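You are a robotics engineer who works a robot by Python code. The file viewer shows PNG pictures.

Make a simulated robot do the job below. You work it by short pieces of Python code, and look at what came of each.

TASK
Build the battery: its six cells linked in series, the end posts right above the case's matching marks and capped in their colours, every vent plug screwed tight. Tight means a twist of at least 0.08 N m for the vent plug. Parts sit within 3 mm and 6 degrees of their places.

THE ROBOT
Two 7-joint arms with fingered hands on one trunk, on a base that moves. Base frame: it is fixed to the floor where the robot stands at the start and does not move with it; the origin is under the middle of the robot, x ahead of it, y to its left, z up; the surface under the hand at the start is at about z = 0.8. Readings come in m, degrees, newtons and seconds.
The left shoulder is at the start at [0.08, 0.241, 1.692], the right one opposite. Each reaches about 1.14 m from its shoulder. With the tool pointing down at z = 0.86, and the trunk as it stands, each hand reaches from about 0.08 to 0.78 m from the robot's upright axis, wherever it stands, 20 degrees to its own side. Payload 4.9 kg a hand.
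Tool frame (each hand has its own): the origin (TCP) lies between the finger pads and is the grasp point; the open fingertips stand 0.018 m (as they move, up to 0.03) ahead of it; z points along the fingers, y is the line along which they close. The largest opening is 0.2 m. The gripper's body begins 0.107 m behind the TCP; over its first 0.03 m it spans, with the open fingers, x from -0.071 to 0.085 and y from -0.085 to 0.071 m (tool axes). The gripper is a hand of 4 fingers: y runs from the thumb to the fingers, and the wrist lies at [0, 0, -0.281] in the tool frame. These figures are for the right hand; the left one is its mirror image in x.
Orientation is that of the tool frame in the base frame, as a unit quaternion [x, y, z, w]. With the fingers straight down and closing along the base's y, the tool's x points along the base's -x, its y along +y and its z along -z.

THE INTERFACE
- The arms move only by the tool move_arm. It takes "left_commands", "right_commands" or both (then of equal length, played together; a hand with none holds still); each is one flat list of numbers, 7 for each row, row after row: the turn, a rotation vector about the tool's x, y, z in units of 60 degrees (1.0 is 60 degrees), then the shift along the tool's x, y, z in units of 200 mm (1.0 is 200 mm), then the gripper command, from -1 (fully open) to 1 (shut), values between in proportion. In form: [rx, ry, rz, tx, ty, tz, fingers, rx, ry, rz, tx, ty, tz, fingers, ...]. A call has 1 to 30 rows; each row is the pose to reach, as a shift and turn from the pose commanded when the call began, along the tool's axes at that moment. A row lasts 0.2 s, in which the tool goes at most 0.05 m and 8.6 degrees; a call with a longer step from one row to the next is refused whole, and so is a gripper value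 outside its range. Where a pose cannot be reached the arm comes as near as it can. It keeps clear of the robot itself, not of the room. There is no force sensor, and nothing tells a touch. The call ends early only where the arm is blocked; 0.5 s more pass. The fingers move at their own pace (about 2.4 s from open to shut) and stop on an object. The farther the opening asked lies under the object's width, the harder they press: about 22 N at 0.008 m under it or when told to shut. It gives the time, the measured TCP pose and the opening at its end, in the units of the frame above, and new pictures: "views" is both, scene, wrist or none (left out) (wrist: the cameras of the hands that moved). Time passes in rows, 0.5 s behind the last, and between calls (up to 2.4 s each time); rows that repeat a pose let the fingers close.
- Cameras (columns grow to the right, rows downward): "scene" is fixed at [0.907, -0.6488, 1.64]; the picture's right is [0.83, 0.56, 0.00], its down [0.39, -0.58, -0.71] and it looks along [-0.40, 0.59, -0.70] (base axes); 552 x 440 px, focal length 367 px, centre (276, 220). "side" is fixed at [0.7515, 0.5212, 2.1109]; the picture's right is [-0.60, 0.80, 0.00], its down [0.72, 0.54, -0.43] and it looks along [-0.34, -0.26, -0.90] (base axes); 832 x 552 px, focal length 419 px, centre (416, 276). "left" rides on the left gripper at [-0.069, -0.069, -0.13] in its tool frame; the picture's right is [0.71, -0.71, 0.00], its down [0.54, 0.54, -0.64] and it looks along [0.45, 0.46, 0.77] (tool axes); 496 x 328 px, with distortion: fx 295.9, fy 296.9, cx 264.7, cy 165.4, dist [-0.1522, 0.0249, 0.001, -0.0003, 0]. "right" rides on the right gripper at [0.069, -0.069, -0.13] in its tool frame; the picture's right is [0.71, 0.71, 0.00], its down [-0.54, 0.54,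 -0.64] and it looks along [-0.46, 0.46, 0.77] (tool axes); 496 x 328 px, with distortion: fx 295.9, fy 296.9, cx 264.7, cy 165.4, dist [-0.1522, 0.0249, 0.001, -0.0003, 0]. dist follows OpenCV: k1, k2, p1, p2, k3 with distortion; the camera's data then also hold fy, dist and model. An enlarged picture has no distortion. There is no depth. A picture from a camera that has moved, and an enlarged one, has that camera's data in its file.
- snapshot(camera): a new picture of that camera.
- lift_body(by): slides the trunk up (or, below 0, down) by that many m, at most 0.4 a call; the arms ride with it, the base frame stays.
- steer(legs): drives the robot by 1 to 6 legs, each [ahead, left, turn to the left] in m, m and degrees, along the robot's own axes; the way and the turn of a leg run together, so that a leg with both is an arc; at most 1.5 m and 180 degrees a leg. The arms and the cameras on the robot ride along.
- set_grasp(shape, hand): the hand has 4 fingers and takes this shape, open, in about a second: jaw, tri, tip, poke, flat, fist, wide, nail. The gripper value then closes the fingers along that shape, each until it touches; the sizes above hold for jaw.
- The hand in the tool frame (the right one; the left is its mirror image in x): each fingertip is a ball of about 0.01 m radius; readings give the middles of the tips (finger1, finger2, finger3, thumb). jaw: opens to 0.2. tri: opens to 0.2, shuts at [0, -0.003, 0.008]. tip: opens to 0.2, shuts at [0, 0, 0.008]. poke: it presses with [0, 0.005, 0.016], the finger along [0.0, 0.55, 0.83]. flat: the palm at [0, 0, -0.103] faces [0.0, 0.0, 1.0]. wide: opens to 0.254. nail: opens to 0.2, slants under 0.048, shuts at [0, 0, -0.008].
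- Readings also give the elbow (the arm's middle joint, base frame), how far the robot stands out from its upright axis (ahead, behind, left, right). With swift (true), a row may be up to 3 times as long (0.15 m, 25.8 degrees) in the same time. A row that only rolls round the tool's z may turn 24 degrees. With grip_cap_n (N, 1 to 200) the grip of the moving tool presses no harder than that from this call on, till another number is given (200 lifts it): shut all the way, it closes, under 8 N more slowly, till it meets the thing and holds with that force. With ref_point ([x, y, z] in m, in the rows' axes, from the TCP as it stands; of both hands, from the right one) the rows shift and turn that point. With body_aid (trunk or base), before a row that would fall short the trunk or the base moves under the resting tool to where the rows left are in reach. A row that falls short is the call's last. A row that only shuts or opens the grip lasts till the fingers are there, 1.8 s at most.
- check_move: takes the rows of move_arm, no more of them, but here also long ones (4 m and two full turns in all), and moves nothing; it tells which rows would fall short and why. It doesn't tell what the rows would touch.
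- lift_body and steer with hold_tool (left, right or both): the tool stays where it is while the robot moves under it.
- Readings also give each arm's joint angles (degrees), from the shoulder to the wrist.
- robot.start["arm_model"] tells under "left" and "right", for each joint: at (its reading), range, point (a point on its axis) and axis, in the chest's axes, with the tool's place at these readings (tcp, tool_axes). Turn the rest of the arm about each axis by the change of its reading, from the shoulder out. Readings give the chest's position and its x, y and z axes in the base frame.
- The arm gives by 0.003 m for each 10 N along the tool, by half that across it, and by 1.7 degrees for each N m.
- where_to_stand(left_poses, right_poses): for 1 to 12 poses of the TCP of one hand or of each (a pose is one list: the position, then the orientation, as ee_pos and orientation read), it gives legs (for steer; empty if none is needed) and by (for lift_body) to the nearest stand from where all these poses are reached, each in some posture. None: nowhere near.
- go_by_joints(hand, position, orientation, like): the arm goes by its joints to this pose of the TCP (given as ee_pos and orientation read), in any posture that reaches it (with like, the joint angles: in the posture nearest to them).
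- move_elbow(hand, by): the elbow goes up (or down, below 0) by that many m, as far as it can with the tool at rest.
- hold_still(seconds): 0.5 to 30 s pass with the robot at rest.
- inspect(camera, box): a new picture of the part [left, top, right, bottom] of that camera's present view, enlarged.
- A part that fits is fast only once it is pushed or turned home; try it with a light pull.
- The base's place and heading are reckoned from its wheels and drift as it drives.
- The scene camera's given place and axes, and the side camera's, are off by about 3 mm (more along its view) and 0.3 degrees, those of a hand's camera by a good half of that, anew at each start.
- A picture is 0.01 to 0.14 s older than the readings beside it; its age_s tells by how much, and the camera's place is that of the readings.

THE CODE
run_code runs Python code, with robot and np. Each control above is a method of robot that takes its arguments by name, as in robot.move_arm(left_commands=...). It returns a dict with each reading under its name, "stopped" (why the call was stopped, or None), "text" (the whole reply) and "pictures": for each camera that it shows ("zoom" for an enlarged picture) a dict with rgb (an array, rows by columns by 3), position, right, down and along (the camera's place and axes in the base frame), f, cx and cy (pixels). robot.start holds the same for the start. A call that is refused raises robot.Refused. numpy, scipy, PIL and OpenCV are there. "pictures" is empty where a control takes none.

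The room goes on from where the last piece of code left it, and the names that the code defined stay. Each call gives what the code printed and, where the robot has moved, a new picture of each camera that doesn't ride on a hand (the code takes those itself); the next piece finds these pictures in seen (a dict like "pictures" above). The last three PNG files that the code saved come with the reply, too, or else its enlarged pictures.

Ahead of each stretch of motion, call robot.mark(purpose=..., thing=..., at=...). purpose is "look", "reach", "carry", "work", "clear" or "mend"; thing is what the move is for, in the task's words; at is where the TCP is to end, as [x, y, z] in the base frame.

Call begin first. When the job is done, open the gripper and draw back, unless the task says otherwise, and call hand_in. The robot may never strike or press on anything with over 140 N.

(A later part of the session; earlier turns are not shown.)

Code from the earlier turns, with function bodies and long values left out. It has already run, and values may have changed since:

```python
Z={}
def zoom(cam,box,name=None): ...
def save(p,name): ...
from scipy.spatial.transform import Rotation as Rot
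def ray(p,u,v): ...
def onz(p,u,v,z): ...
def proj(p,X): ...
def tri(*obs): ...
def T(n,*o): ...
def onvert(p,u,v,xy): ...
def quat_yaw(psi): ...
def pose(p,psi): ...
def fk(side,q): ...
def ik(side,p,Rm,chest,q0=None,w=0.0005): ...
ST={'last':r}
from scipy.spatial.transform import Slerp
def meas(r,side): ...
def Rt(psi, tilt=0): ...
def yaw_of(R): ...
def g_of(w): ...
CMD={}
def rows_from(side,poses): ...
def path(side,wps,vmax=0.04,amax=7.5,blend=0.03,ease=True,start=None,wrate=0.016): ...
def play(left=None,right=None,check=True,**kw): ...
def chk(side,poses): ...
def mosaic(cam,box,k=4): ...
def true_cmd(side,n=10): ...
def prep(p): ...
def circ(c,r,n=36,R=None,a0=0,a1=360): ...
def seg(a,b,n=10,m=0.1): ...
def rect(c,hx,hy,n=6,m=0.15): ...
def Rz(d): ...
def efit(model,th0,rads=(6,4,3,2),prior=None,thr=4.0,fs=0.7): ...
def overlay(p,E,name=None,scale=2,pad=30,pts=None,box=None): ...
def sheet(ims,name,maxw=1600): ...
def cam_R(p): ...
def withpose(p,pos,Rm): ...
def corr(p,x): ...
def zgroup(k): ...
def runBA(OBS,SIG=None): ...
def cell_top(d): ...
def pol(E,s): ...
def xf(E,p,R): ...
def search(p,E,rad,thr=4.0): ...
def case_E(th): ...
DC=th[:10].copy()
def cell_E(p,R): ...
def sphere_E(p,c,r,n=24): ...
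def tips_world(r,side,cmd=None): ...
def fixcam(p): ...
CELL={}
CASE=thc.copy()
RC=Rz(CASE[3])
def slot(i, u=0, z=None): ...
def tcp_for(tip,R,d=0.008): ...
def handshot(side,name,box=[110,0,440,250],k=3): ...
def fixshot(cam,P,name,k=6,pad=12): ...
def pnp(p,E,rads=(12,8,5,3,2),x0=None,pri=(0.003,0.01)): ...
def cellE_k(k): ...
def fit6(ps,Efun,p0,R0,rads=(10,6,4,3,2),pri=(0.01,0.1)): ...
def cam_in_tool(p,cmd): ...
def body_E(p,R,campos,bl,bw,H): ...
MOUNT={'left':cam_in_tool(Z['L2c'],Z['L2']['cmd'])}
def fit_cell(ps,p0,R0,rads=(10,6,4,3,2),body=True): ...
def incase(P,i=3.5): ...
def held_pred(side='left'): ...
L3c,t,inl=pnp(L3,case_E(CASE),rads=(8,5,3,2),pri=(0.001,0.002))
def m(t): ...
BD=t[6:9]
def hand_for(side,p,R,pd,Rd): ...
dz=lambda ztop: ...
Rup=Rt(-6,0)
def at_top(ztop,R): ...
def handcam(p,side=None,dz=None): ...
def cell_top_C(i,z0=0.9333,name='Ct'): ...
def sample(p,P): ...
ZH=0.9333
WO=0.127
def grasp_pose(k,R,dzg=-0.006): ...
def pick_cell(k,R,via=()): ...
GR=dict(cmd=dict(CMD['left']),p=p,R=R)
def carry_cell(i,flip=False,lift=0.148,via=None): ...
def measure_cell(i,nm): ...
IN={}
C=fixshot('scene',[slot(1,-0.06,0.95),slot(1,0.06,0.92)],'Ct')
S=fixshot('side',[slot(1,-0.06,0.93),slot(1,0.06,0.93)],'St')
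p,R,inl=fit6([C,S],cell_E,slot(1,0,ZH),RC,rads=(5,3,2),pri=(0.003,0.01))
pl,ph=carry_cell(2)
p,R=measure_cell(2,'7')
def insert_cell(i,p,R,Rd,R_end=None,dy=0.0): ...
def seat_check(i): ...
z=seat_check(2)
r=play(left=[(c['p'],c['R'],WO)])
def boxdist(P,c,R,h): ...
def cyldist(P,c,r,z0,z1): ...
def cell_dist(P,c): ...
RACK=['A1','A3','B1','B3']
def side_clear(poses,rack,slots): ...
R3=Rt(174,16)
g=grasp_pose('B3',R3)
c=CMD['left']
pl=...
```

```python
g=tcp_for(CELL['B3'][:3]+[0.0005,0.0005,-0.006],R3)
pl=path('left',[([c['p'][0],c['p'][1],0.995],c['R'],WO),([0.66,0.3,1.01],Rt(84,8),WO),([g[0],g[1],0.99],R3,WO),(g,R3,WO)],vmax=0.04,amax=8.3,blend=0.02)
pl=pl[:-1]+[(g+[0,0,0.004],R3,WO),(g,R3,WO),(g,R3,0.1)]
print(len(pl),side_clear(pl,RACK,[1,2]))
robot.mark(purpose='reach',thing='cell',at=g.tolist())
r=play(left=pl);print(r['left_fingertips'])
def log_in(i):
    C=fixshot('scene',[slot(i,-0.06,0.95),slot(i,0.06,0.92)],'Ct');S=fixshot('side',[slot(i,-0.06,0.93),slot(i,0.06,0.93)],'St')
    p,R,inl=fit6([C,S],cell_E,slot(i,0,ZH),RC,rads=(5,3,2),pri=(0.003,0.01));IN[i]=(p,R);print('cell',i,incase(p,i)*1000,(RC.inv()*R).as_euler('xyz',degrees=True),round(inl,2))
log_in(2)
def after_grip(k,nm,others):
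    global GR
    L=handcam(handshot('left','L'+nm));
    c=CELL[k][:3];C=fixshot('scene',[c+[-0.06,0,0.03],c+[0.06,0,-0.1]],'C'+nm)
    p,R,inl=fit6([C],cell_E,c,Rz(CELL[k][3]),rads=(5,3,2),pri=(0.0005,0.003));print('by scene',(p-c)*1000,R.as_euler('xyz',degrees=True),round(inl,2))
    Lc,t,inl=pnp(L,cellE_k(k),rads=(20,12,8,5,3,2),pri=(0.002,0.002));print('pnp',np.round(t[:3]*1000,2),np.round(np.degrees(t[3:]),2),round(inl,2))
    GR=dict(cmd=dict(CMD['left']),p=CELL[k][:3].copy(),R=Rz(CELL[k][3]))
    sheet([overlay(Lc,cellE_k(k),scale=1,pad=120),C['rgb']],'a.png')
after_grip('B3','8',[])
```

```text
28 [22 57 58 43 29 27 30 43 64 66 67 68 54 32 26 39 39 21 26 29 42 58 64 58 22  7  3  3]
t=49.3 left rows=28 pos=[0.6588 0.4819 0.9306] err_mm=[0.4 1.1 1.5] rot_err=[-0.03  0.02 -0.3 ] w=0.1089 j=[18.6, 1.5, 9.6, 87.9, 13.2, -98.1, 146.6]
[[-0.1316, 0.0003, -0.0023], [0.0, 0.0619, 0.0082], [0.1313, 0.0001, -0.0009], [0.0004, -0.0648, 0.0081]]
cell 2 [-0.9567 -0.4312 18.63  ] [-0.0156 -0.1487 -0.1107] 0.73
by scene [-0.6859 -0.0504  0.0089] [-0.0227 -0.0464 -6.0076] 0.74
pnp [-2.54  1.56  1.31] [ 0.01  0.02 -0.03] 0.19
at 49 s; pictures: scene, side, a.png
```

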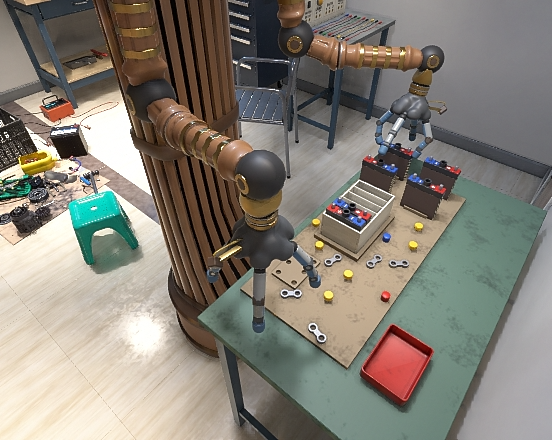

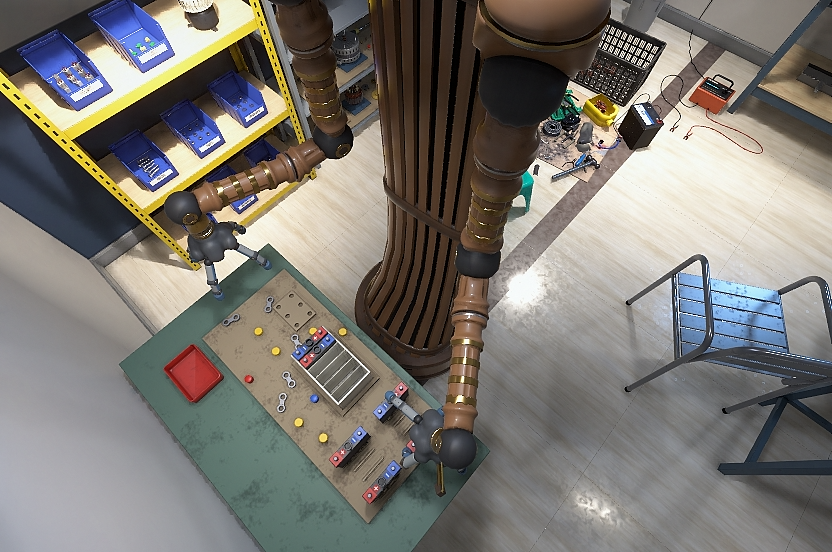

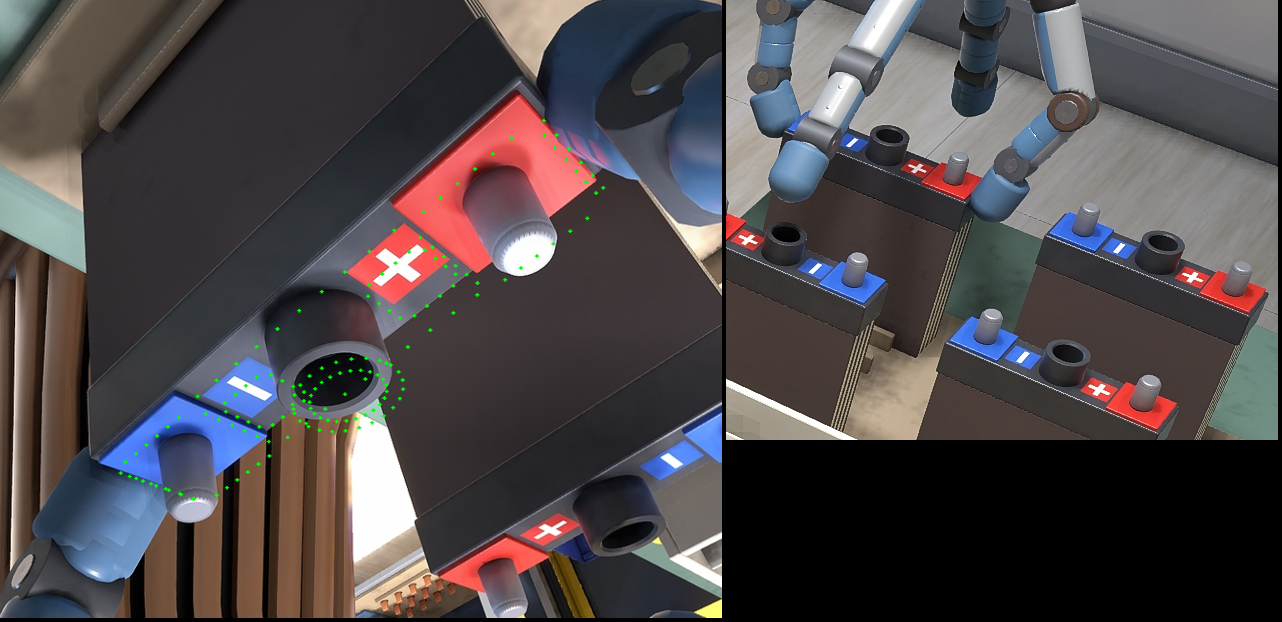

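```python
def pnp_ms(p,E,span=0.004,pri=(0.003,0.003),rads=(14,8,5,3,2)):
    best=None;Rm=cam_R(p)
    for a in(0,-span,span):
        for b in(0,-span,span):
            x0=np.r_[Rm[:,0]*a+Rm[:,1]*b,0,0,0];res=pnp(p,E,rads=rads,x0=x0,pri=pri)
            if best is None or res[2]>best[2]:best=res
            if best[2]>0.66:break
    return best
E=np.vstack([cell_E(CELL['B3'][:3]+[-0.0006,0,0],Rz(CELL['B3'][3])),cellE_k('B1')])
Lc,t,inl=pnp_ms(handcam(Z['L8']),E);print(np.round(t[:3]*1000,2),np.round(np.degrees(t[3:]),2),round(inl,2))
sheet([overlay(Lc,E,scale=1,pad=60)],'a.png')
HS={'left':[(Z['L1']['cmd'],Z['L1c']),(Z['L2']['cmd'],Z['L2c']),(Z['L3']['cmd'],L3c),(Z['L8']['cmd'],Lc)]}
L6c,_,_=pnp(handcam(Z['L6']),np.vstack([cellE_k(k) for k in['B1','B3']]),pri=(0.001,0.002));HS['left'].append((Z['L6']['cmd'],L6c))
def solve_mount(side):
    A=[];b=[];qs=[]
    for c,p in HS[side]:
        A.append(np.c_[np.eye(3),c['R'].as_matrix()]);b.append(p['position']-c['p']);qs.append(c['R'].inv()*Rot.from_matrix(cam_R(p)))
    nom=np.array([-0.069 if side=='left' else 0.069,-0.069,-0.13])
    A.append(np.c_[np.zeros((3,3)),np.eye(3)]*0.3);b.append(nom*0.3)
    x=np.linalg.lstsq(np.vstack(A),np.concatenate(b),rcond=None)[0];q=Rot.concatenate(qs).mean()
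    print('world offset',x[:3]*1000,'mount',x[3:]);
    for (c,p),a,bb,qq in zip(HS[side],A,b,qs):print('  res',np.round((bb-a@x)*1000,1),np.round(np.degrees((c['R']*qq*q.inv()*c['R'].inv()).as_rotvec()),2))
    return x[:3],x[3:],q
print(solve_mount('left'))
```

```text
[-4.97 -3.86  1.15] [-0.31 -0.2  -0.38] 0.67
world offset [-2.3513 -1.5422  0.9934] mount [-0.0661 -0.0667 -0.1296]
  res [-0.1  0.1  0.1] [-0.13  0.01  0.1 ]
  res [-0.1 -0.5 -0.2] [-0.09 -0.01  0.1 ]
  res [0.3 0.5 0.4] [ 0.03 -0.04  0.01]
  res [-0.1 -0.1  0. ] [-0.22 -0.16 -0.3 ]
  res [ 0.1  0.1 -0.3] [-0.02 -0.    0.14]
(array([-0.0024, -0.0015,  0.001 ]), array([-0.0661, -0.0667, -0.1296]), Rotation.from_matrix(array([[ 0.7067,  0.5433,  0.4531],
                            [-0.7075,  0.541 ,  0.4548],
                            [ 0.0019, -0.642 ,  0.7667]])))
at 49 s; pictures: a.png
```

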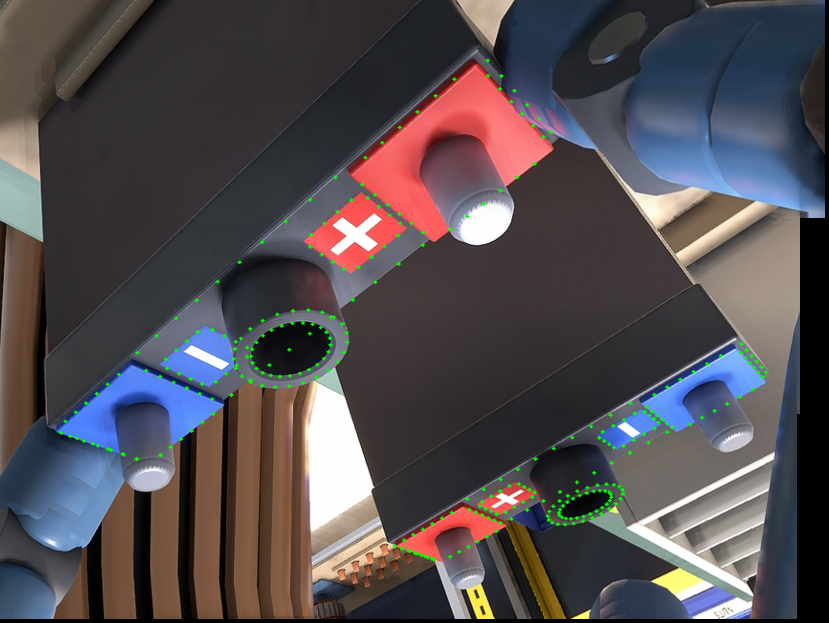

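```python
OFF={'left':np.zeros(3),'right':np.array([-0.002,-0.001,0.001])}
o,a,q=solve_mount('left');OFF['left']=o;MOUNT['left']=(a,q)
def handcam(p,side=None):
    side=side or p['cam'];a,b=MOUNT[side];c=p['cmd'];pm,_=meas(p['read'],side);d=pm-c['p']
    d=np.where(np.abs(d)>0.002,d,0)
    return withpose(p,c['p']+OFF[side]+d+c['R'].apply(a),(c['R']*b).as_matrix())
def hand_for(side,p,R,pd,Rd):
    c=CMD[side];dR=Rd*R.inv();return np.array(pd)+dR.apply(c['p']+OFF[side]-p)-OFF[side],dR*c['R']
def held_pred(side='left'):
    c=CMD[side];g=GR['cmd'];dR=c['R']*g['R'].inv()
    return c['p']+OFF[side]+dR.apply(GR['p']-g['p']-OFF[side]),dR*GR['R']
def grasp_pose(k,R,dzg=-0.005): return tcp_for(CELL[k][:3]+[0,0,dzg],R)-OFF['left']
GR['p']=CELL['B3'][:3]+[-0.0006,0,0]
pl,ph=carry_cell(3,flip=True,via=lambda up,ph,Rh:[([0.662,0.31,up[2]],Rt(84,16),0.1)])
print(len(pl),ph,chk('left',pl))
for q in pl:print(q[0],round(yaw_of(q[1])),end=' ')
```

```text
world offset [-2.3513 -1.5422  0.9934] mount [-0.0661 -0.0667 -0.1296]
  res [-0.1  0.1  0.1] [-0.13  0.01  0.1 ]
  res [-0.1 -0.5 -0.2] [-0.09 -0.01  0.1 ]
  res [0.3 0.5 0.4] [ 0.03 -0.04  0.01]
  res [-0.1 -0.1  0. ] [-0.22 -0.16 -0.3 ]
  res [ 0.1  0.1 -0.3] [-0.02 -0.    0.14]
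31 [0.6703 0.1352 1.0385] every row is in reach
left fingertips at the last pose, as now bent (base frame): [[0.656, 0.008, 1.019], [0.733, 0.131, 1.046], [0.683, 0.26, 1.09], [0.605, 0.144, 1.046]]
[0.6584 0.4808 0.9438] 174 [0.6584 0.4808 0.9785] 174 [0.6584 0.4808 1.0135] 174 [0.6584 0.4808 1.0486] 174 [0.6585 0.4773 1.0749] 172 [0.6588 0.4644 1.0771] 165 [0.6591 0.4506 1.0771] 158 [0.6593 0.4368 1.0771] 151 [0.6596 0.4229 1.0771] 144 [0.6599 0.4091 1.0771] 136 [0.6602 0.3953 1.0771] 129 [0.6605 0.3815 1.0771] 122 [0.6608 0.3677 1.0771] 114 [0.6611 0.3539 1.0771] 107 [0.6614 0.34   1.0771] 100 [0.6617 0.3262 1.0771] 93 [0.662  0.3124 1.0771] 85 [0.6626 0.2983 1.0766] 78 [0.6632 0.2842 1.076 ] 71 [0.6639 0.27   1.0753] 63 [0.6646 0.2559 1.0747] 56 [0.6652 0.2417 1.074 ] 49 [0.6659 0.2276 1.0734] 42 [0.6666 0.2135 1.0727] 34 [0.6673 0.1993 1.0721] 27 [0.6679 0.1852 1.0714] 20 [0.6686 0.171  1.0708] 12 [0.6693 0.1569 1.0701] 5 [0.6699 0.1427 1.0695] -2 [0.6703 0.1353 1.053 ] -6 [0.6703 0.1352 1.0385] -6
at 49 s; pictures: scene, side
```

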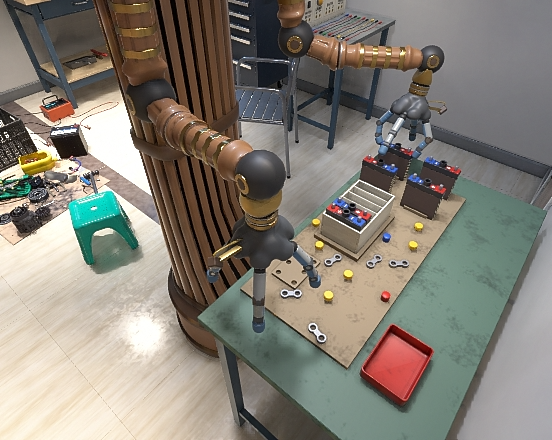

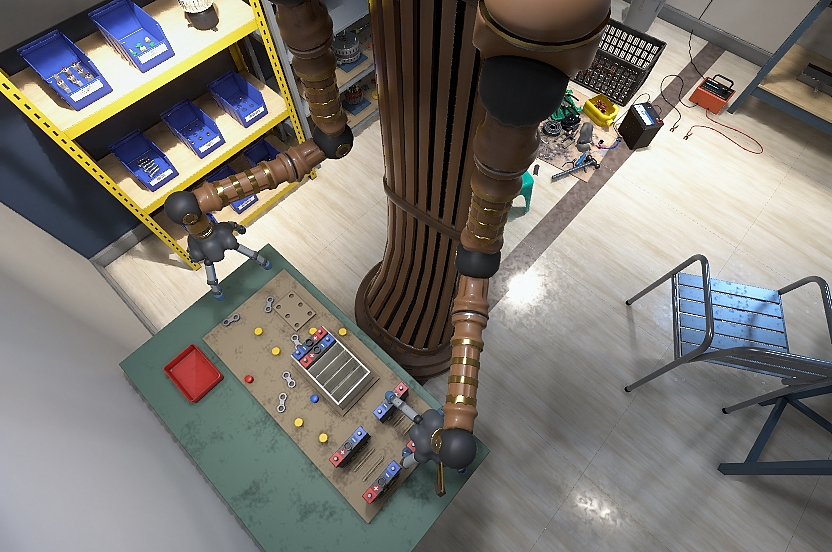

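```python
def carry_cell(i,flip=False,lift=0.148,via=None,hover=0.011,dy=0):
    c=CMD['left'];Rd=RC*Rz(180) if flip else RC
    ph,Rh=hand_for('left',GR['p'],GR['R'],slot(i,0,CASE[2]+BD[2]+hover)+RC.apply([0,dy,0]),Rd)
    up=c['p']+[0,0,lift]
    wps=[(up,c['R'],0.1)]+(via(up,ph,Rh) if via else [])+[([ph[0],ph[1],up[2]-0.006],Rh,0.1),(ph,Rh,0.1)]
    return path('left',wps,vmax=0.038,amax=8.2,blend=0.02),ph
pl,ph=carry_cell(3,flip=True,via=lambda up,ph,Rh:[([0.662,0.31,up[2]],Rt(84,14),0.1)],hover=0.013)
print(len(pl),chk('left',pl))
robot.mark(purpose='carry',thing='cell',at=(ph+[0,0,ZH-CASE[2]-BD[2]-0.013]).tolist())
r=play(left=pl);print(r['left_fingertips'])
p,R=measure_cell(3,'9')
```

```text
28 every row is in reach
left fingertips at the last pose, as now bent (base frame): [[0.656, 0.008, 1.007], [0.733, 0.131, 1.033], [0.683, 0.26, 1.078], [0.605, 0.144, 1.033]]
t=60.4 left rows=28 pos=[0.6699 0.1357 1.042 ] err_mm=[-0.4  0.5  1.5] rot_err=[-0.06 -0.18  0.33] w=0.1073 j=[-101.5, 30.0, 92.6, 98.8, -46.3, -95.6, -2.3]
[[-0.1157, -0.0001, 0.006], [0.0, 0.0647, 0.0084], [0.1157, -0.0001, 0.0057], [0.0007, -0.0639, 0.0076]]
pnp [ 0.74  2.37 -0.26] [-0.15 -0.09  0.31] 0.3
vs pred [ 1.0967  1.3421 -2.057 ] [0.9196 0.0283 0.518 ] 0.53
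top in slot [  0.9509   1.4491 122.0722] bottom [ 0.7025  3.216  10.9574] [  -0.9122   -0.1198 -179.481 ]
at 60 s; pictures: scene, side, a.png
```

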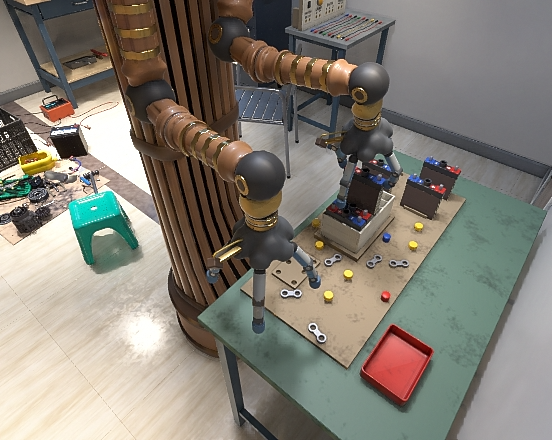

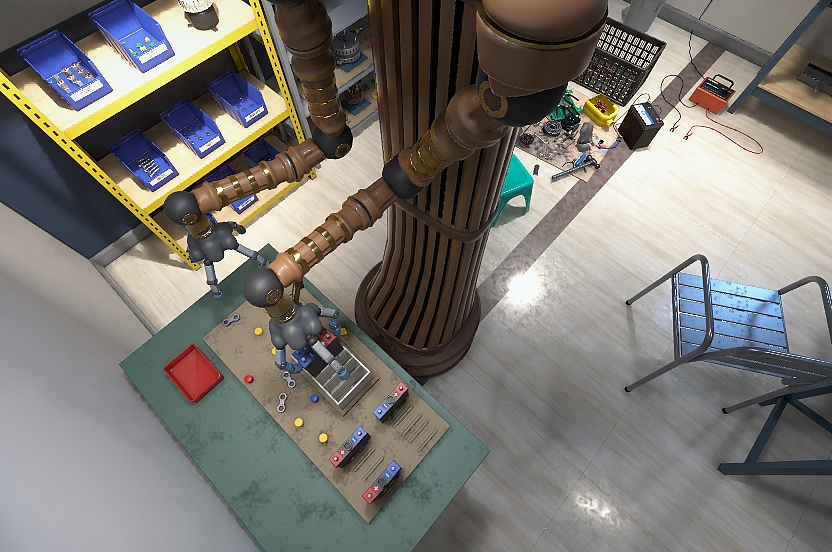

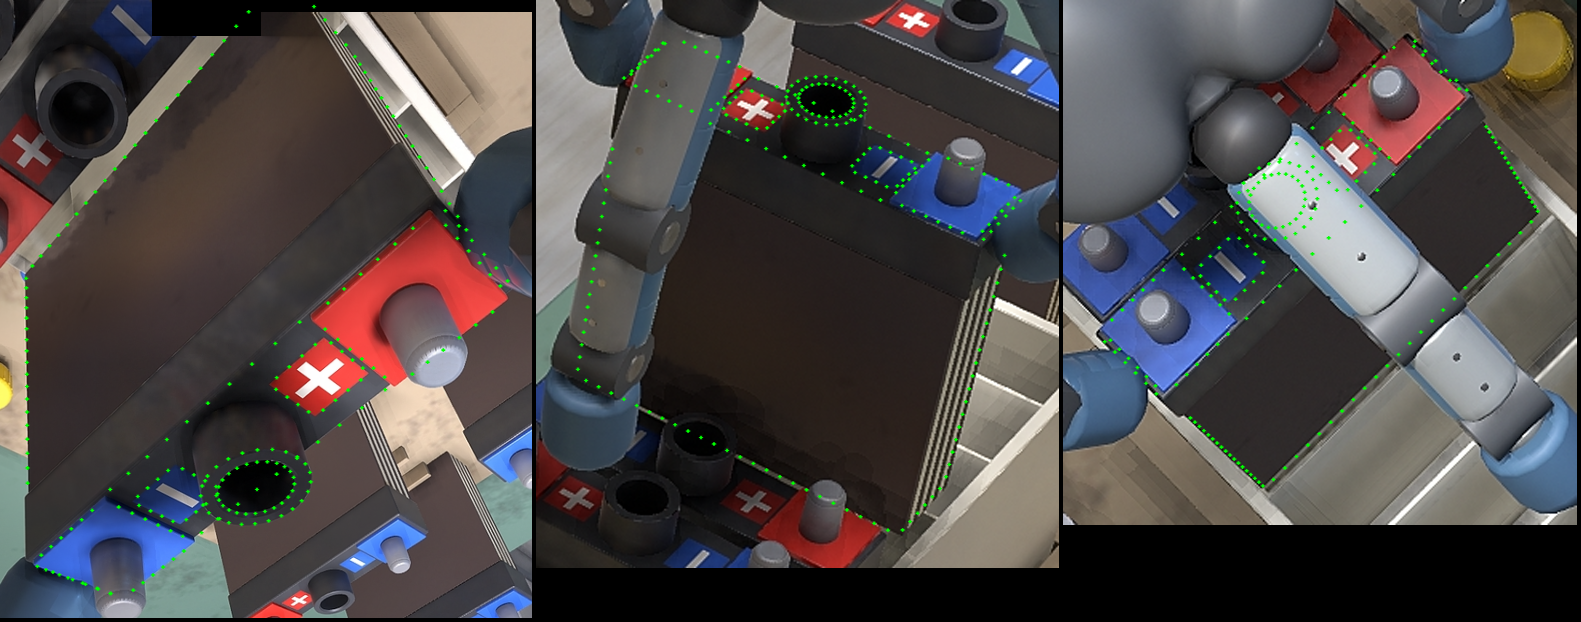

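```python
pl=insert_cell(3,p,R,RC*Rz(180))
print(side_clear(pl,['A1','A3','B1'],[1,2]),chk('left',pl))
r=play(left=pl[:3])
pm,_=meas(r,'left');assert pm[2]-CMD['left']['p'][2]<0.0035
r=play(left=pl[3:]);z=seat_check(3);print(r['left_elbow'])
```

```text
[53 48 41 30 21 15 12 11] every row is in reach
left fingertips at the last pose, as now bent (base frame): [[0.656, 0.024, 0.9], [0.733, 0.129, 0.928], [0.682, 0.247, 0.96], [0.606, 0.143, 0.928]]
t=61.4 left rows=3 pos=[0.6692 0.1332 1.0229] err_mm=[ 0.  -0.7  0.3] rot_err=[0.06 0.15 0.15] w=0.1072 j=[-102.0, 29.3, 93.8, 97.1, -44.3, -93.8, -2.1]
t=62.8 left rows=5 pos=[0.6688 0.1336 0.9377] err_mm=[-0.4 -0.3  2.4] rot_err=[ 0.05  0.01 -0.03] w=0.1073 j=[-99.6, 27.1, 94.7, 85.1, -42.4, -83.9, 3.0]
top z 0.9333 u 0.5 0.69
[0.258, 0.1411, 1.2937]
at 63 s; pictures: scene, side, 320_zoom.png
```

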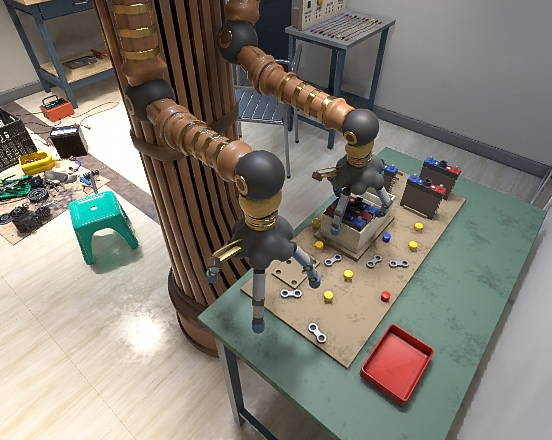

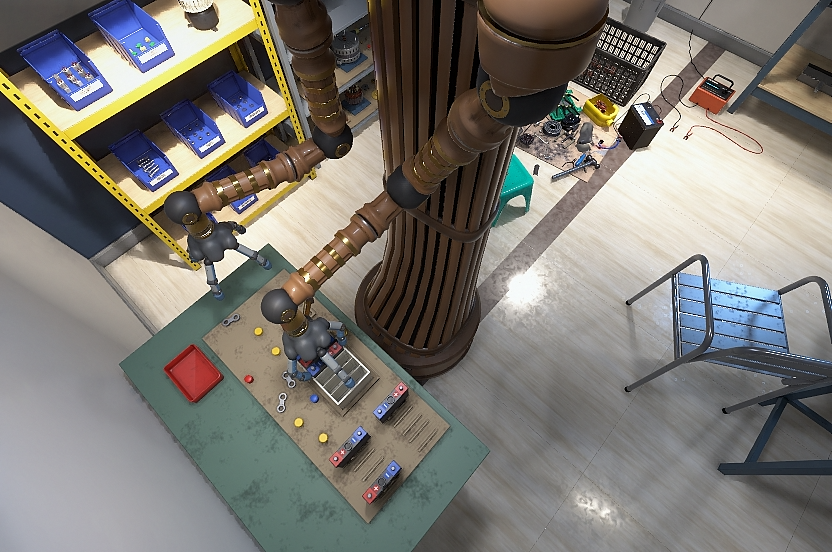

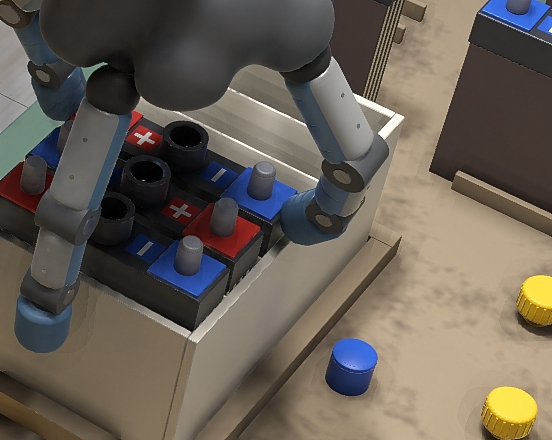

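```python
def release_and_pick(k,Rg,rack,slots,zup=1.005,zover=0.995,run=True):
    c=dict(CMD['left']);p0=c['p']+[0,0,0.0015]
    g=grasp_pose(k,Rg);st=dict(p=p0,R=c['R'],w=WO)
    pl=path('left',[([p0[0],p0[1],zup],c['R'],WO),([g[0],g[1],zover],Rg,WO),(g,Rg,WO)],vmax=0.04,amax=8,blend=0.02,start=st)
    pl=pl[:-1]+[(g+[0,0,0.004],Rg,WO),(g,Rg,WO),(g,Rg,0.1)]
    cl=side_clear(pl,rack,slots);print(len(pl),cl);t=chk('left',pl);print(t)
    assert cl.min()>=2 and t.startswith('every row')
    if run:
        robot.mark(purpose='clear',thing='cell',at=p0.tolist())
        play(left=[(p0,c['R'],WO)])
        robot.mark(purpose='reach',thing='cell',at=g.tolist())
        r=play(left=pl);print(r['left_fingertips'])
def after_grip(k,nm):
    global GR
    L=handcam(handshot('left','L'+nm));
    c=CELL[k][:3];C=fixshot('scene',[c+[-0.06,0,0.03],c+[0.06,0,-0.1]],'C'+nm)
    p,R,inl=fit6([C],cell_E,c,Rz(CELL[k][3]),rads=(5,3,2),pri=(0.0005,0.003));print('by scene',(p-c)*1000,R.as_euler('xyz',degrees=True),round(inl,2))
    Lc,t,inl=pnp_ms(L,cell_E(p,R),span=0.002,pri=(0.002,0.002));print('pnp',np.round(t[:3]*1000,2),np.round(np.degrees(t[3:]),2),round(inl,2))
    GR=dict(cmd=dict(CMD['left']),p=p,R=Rz(CELL[k][3]))
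    sheet([overlay(Lc,cell_E(p,R),scale=1,pad=120),C['rgb']],'a.png')
R4=Rt(-6,-16)
release_and_pick('A3',R4,['A1','A3','B1'],[1,2,3])
log_in(3)
after_grip('A3','10')
```

```text
16 [15 23 17 22 23 29 53 31 25 43 65 58 21  7  4  4]
every row is in reach
left fingertips at the last pose, as now bent (base frame): [[0.807, 0.352, 0.956], [0.883, 0.457, 0.922], [0.831, 0.574, 0.891], [0.755, 0.469, 0.921]]
t=63.5 left rows=1 pos=[0.6688 0.1338 0.9374] err_mm=[-0.4 -0.1  0.6] rot_err=[ 0.05  0.01 -0.03] w=0.1137 j=[-99.6, 27.1, 94.7, 85.1, -42.3, -83.8, 3.0]
t=69.0 left rows=16 pos=[0.8182 0.4644 0.929 ] err_mm=[-0.9 -0.7 -0. ] rot_err=[ 0.21 -0.01  0.19] w=0.109 j=[-19.5, 37.5, 79.0, 62.2, -28.3, -86.9, -52.2]
[[-0.1213, 0.0005, 0.0048], [0.0001, 0.0645, 0.0087], [0.1239, 0.0006, 0.0028], [-0.0006, -0.0634, 0.0073]]
cell 3 [ 0.5178  0.2576 18.6089] [ 0.1951 -0.1239  0.0276] 0.76
by scene [-0.0737 -0.0516 -0.2825] [-0.0024 -0.0077 -6.0364] 0.68
pnp [-1.08 -0.2  -0.78] [ 0.05  0.13 -0.16] 0.71
at 69 s; pictures: scene, side, a.png
```

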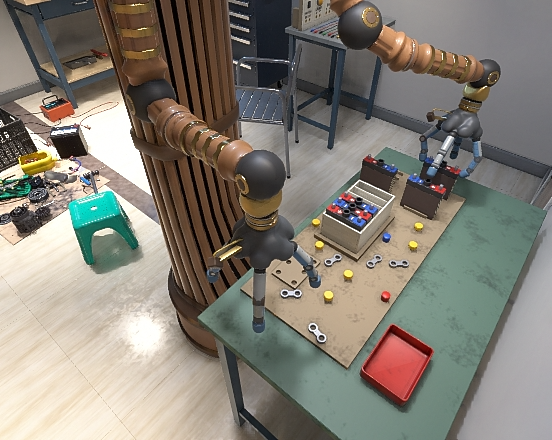

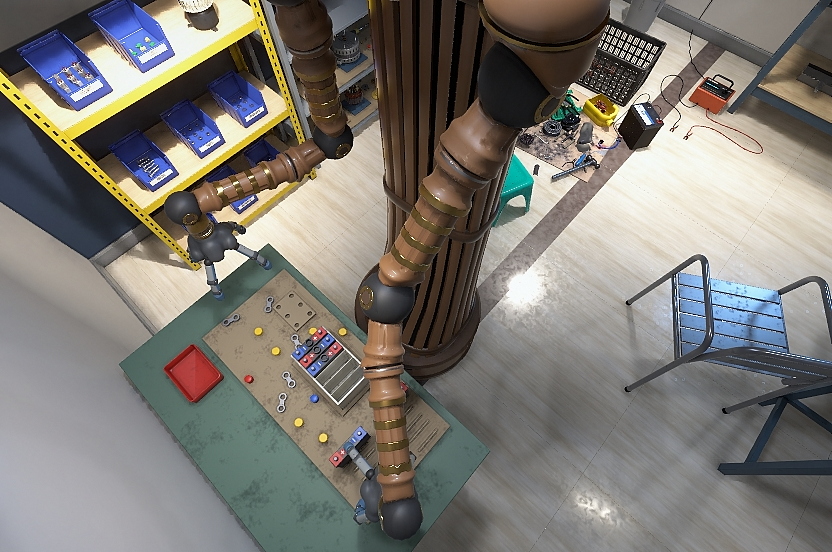

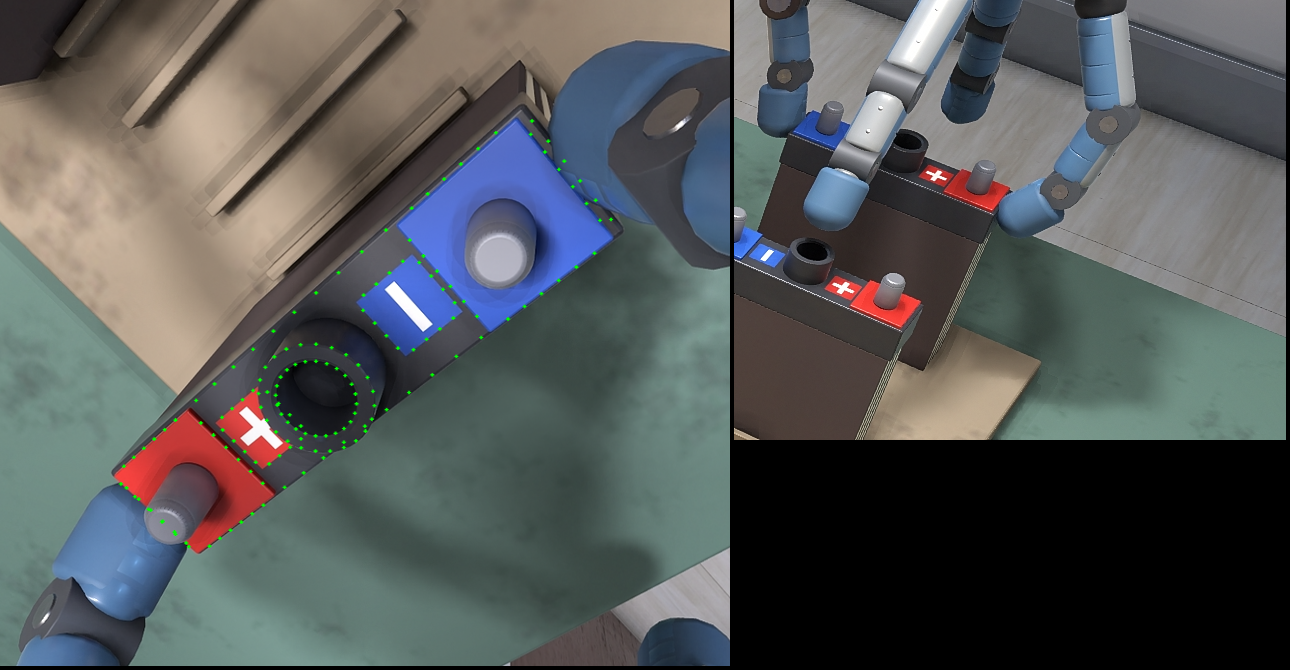

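```python
pl,ph=carry_cell(4,hover=0.013,dy=0.002)
t=chk('left',pl);print(len(pl),t);assert t.startswith('every row')
robot.mark(purpose='carry',thing='cell',at=(ph+[0,0,ZH-CASE[2]-BD[2]-0.013]).tolist())
r=play(left=pl);print(r['left_fingertips'])
p,R=measure_cell(4,'11')
```

```text
15 every row is in reach
left fingertips at the last pose, as now bent (base frame): [[0.66, 0.056, 1.07], [0.737, 0.164, 1.034], [0.685, 0.29, 1.004], [0.61, 0.178, 1.033]]
t=72.4 left rows=15 pos=[0.6741 0.172  1.0416] err_mm=[ 0.9 -1.3  0.8] rot_err=[0.14 0.24 0.13] w=0.109 j=[-85.4, 42.0, 111.1, 107.1, -25.9, -98.8, -36.3]
[[-0.1213, 0.0005, 0.0048], [0.0001, 0.0645, 0.0087], [0.1173, -0.0002, 0.0058], [-0.0006, -0.0634, 0.0073]]
pnp [ 0.31 -1.34 -0.72] [0.2  0.03 0.01] 0.5
Traceback (most recent call last):
  File "code39", line 20, in measure_cell
    res=fit_cell([Lc,C,S],pv+dR.apply(p0-pv)+[0,0.001,-0.002],dR*R0,rads=(12,8,5,3,2))
  File "code28", line 22, in fit_cell
    t,inl,med=efit(m,np.zeros(6),rads=rads,prior=[0.01]*3+[0.1]*3)
              ~~~~^^^^^^^^^^^^^^^^^^^^^^^^^^^^^^^^^^^^^^^^^^^^^^^^
  File "code20", line 41, in efit
    s=least_squares(f,th,x_scale='jac',diff_step=None);th=s.x
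  File "code20", line 38, in f
    r=[(((proj(p,E[:,:3])-q)*n).sum(1))[ok] for (p,E),(q,n,ok) in zip(model(x),M)]
          ~~~~~~~~~~~~~~~^~
ValueError: operands could not be broadcast together with shapes (226,2) (220,2)
at 72 s; pictures: scene, side, 349_zoom.png, 350_zoom.png, 351_zoom.png
```

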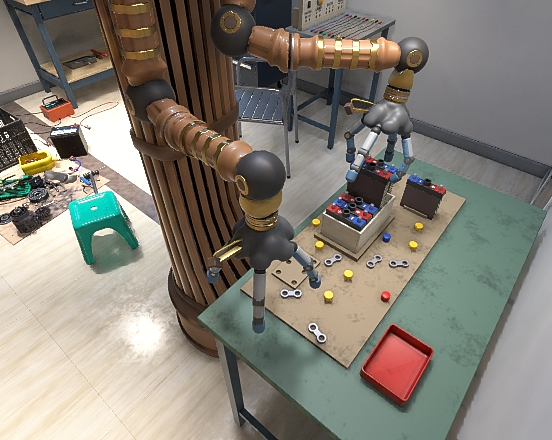

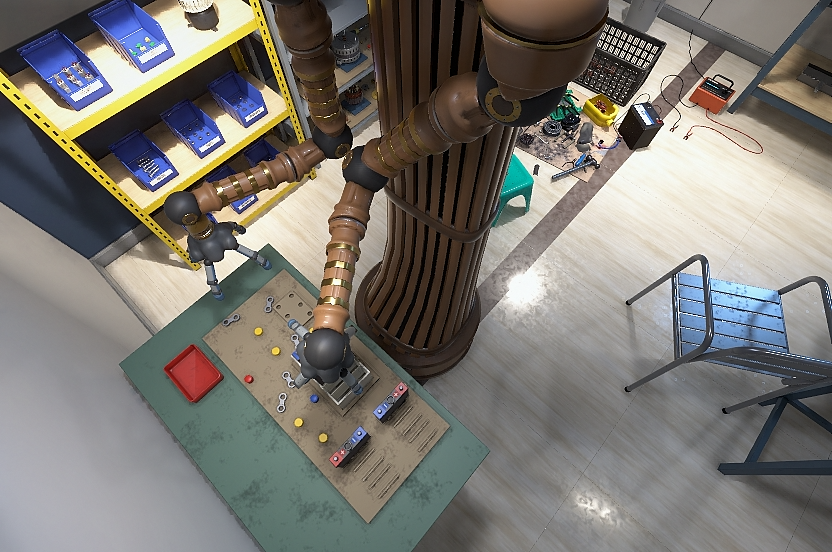

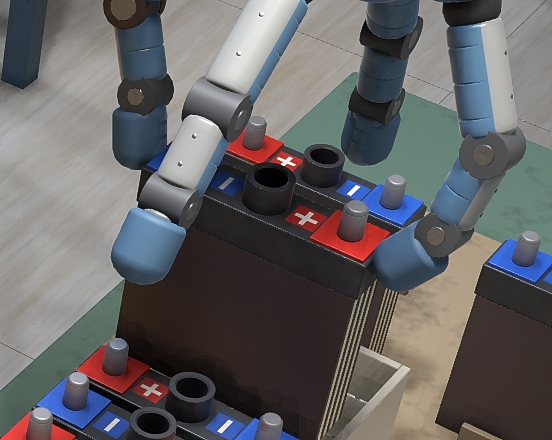

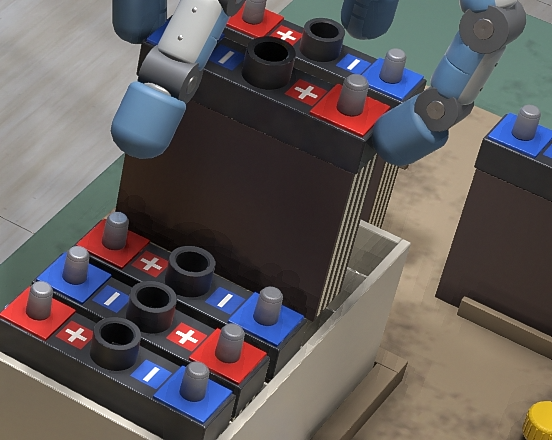

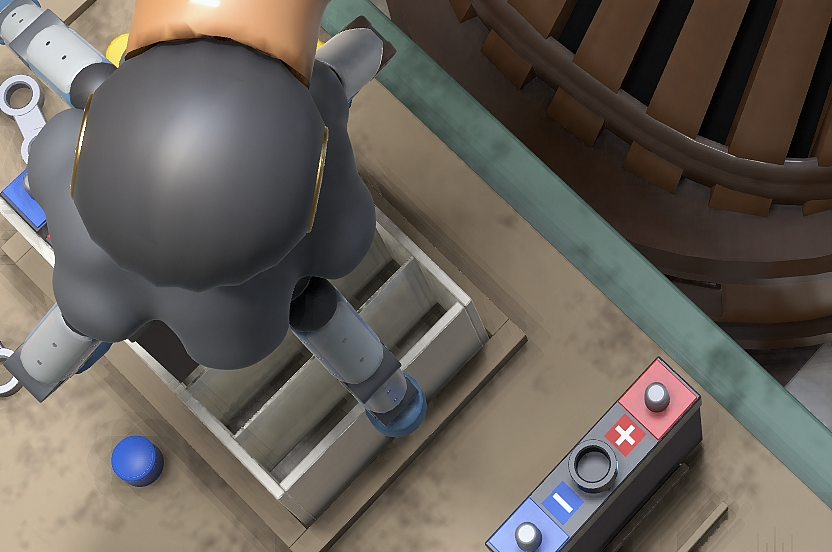

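```python
def fit_cell(ps,p0,R0,rads=(10,6,4,3,2),body=True):
    loc=[np.vstack([cell_top(DC)]+([body_E(np.zeros(3),Rz(0),R0.inv().apply(c['position']-p0),*BD)] if body else [])) for c in ps]
    def m(t):
        p=p0+t[:3];R=Rot.from_rotvec(t[3:])*R0
        return [(c,xf(E,p,R)) for c,E in zip(ps,loc)]
    t,inl,med=efit(m,np.zeros(6),rads=rads,prior=[0.01]*3+[0.1]*3)
    return p0+t[:3],Rot.from_rotvec(t[3:])*R0,inl,m(t)
p,R=measure_cell(4,'11');print(ST['last']['left_elbow'],ST['last']['right_elbow'])
```

```text
pnp [ 0.31 -1.34 -0.69] [0.2  0.03 0.01] 0.5
vs pred [ 1.8294 -0.6299 -1.3638] [ 0.7904 -0.2055  0.0409] 0.45
top in slot [  1.8851   1.564  122.7654] bottom [ 2.1212  3.1303 11.6475] [ 0.8075 -0.1223  0.04  ]
[0.3123, 0.0578, 1.3517] [0.2232, -0.1472, 1.2441]
at 72 s; pictures: a.png
```

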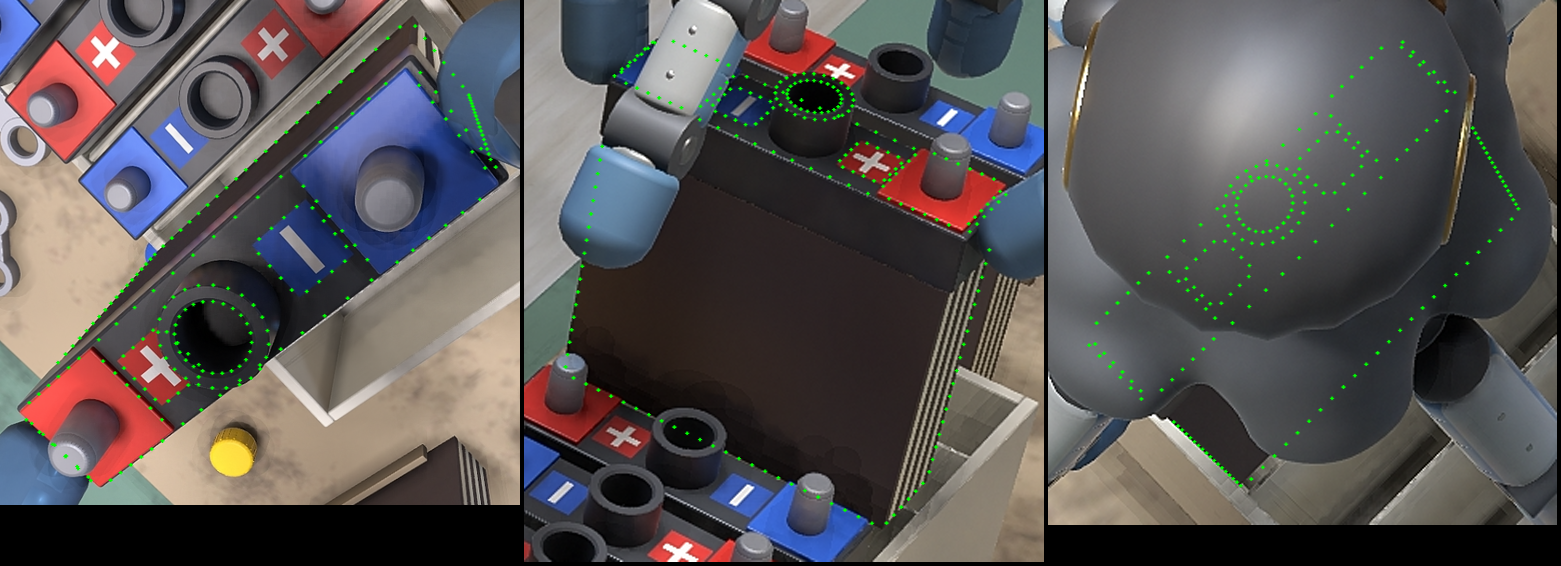

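```python
def do_insert(i,p,R,Rd,rack,slots,dy=0,R_end=None):
    pl=insert_cell(i,p,R,Rd,dy=dy,R_end=R_end);cl=side_clear(pl,rack,slots);t=chk('left',pl);print(cl,t[:30]);assert cl.min()>=1 and t.startswith('every')
    r=play(left=pl[:3]);pm,_=meas(r,'left');assert pm[2]-CMD['left']['p'][2]<0.0035
    r=play(left=pl[3:]);z=seat_check(i);return z
z=do_insert(4,p,R,RC,['A1','B1'],[1,2,3])
print(ST['last']['left_elbow'],ST['last']['left_fingertips'])
```

```text
[58 53 45 32 19 10 10  5] every row is in reach
left fin
t=74.0 left rows=3 pos=[0.6711 0.1722 1.0237] err_mm=[-0.1  0.2  0.9] rot_err=[ 0.03 -0.17  0.13] w=0.109 j=[-85.3, 41.4, 112.7, 105.1, -24.1, -97.2, -36.8]
t=75.3 left rows=5 pos=[0.6713 0.1729 0.9362] err_mm=[0.1 0.9 1.4] rot_err=[-0.06 -0.1   0.03] w=0.1089 j=[-83.5, 38.2, 115.4, 93.3, -21.0, -87.1, -36.6]
top z 0.935 u -0.1 0.69
[0.3158, 0.0857, 1.3301] [[-0.1213, 0.0005, 0.0048], [0.0001, 0.0645, 0.0087], [0.1173, -0.0002, 0.0058], [-0.0006, -0.0634, 0.0073]]
at 75 s; pictures: scene, side, 368_zoom.png
```

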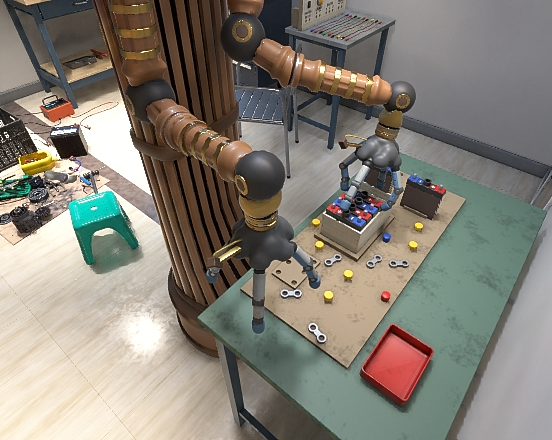

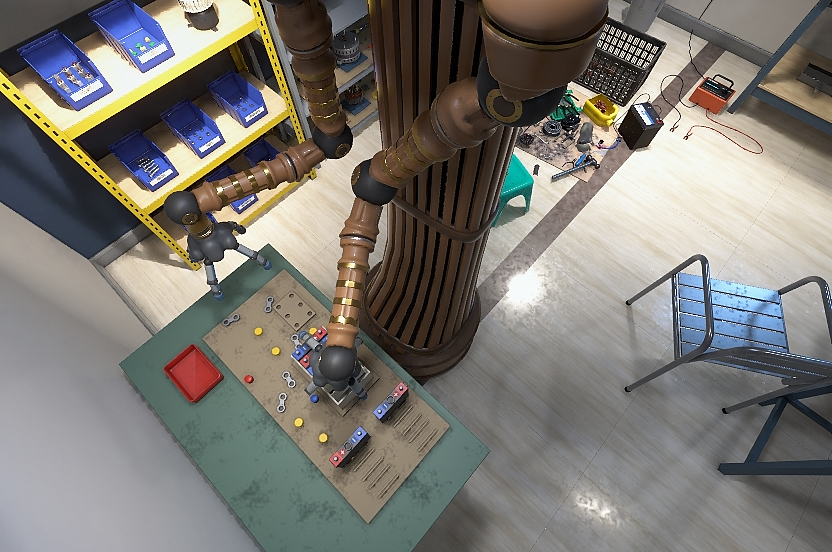

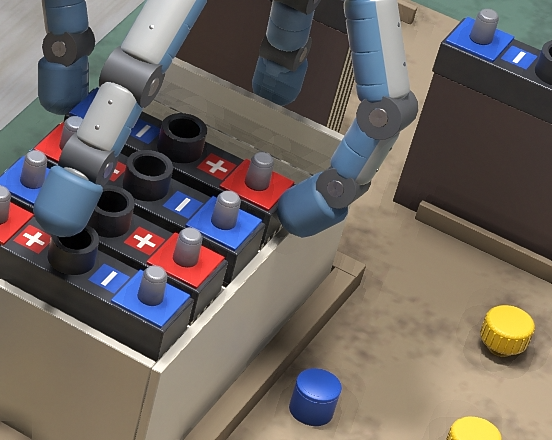

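```python
def release_and_pick(k,Rg,rack,slots,zup=1.005,zover=0.995,run=True):
    c=dict(CMD['left']);p0=c['p']
    g=grasp_pose(k,Rg);st=dict(p=p0,R=c['R'],w=WO)
    pl=path('left',[([p0[0],p0[1],zup],c['R'],WO),([g[0],g[1],zover],Rg,WO),(g,Rg,WO)],vmax=0.04,amax=8,blend=0.02,start=st)
    pl=pl[:-1]+[(g+[0,0,0.004],Rg,WO),(g,Rg,WO),(g,Rg,0.1)]
    cl=side_clear(pl,rack,slots);print(len(pl),cl);t=chk('left',pl);print(t[:30])
    assert cl.min()>=2 and t.startswith('every row')
    if run:
        robot.mark(purpose='clear',thing='cell',at=p0.tolist())
        play(left=[(p0,c['R'],WO)])
        robot.mark(purpose='reach',thing='cell',at=g.tolist())
        r=play(left=pl);print(r['left_fingertips'])
release_and_pick('B1',R4,['A1','B1'],[1,2,3,4],zup=1.0,zover=1.0)
log_in(4)
after_grip('B1','12')
```

```text
12 [10 21 15  8 18 43 76 79 45 33 29 29]
every row is in reach
left fin
t=76.8 left rows=1 pos=[0.6711 0.173  0.936 ] err_mm=[-0.1  1.   1.2] rot_err=[ 0.03 -0.17  0.13] w=0.1267 j=[-83.4, 38.1, 115.4, 93.2, -20.9, -87.0, -36.6]
t=80.7 left rows=12 pos=[0.6467 0.3594 0.9303] err_mm=[-0.7  0.5  1.1] rot_err=[ 0.2  -0.04 -0.06] w=0.1086 j=[-72.4, 27.1, 115.6, 95.2, -13.8, -95.3, -49.0]
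[[-0.13, 0.0002, -0.0008], [0.0001, 0.0639, 0.008], [0.1308, -0.0002, -0.0013], [0.0002, -0.0643, 0.0078]]
cell 4 [-0.4977  0.1075 18.6194] [ 0.124  -0.0999 -0.1297] 0.72
by scene [ 0.0964  0.0173 -0.1405] [-0.0492 -0.0631 -5.9611] 0.79
pnp [ 0.02 -0.69  1.02] [0.06 0.06 0.01] 0.69
at 81 s; pictures: scene, side, a.png
```

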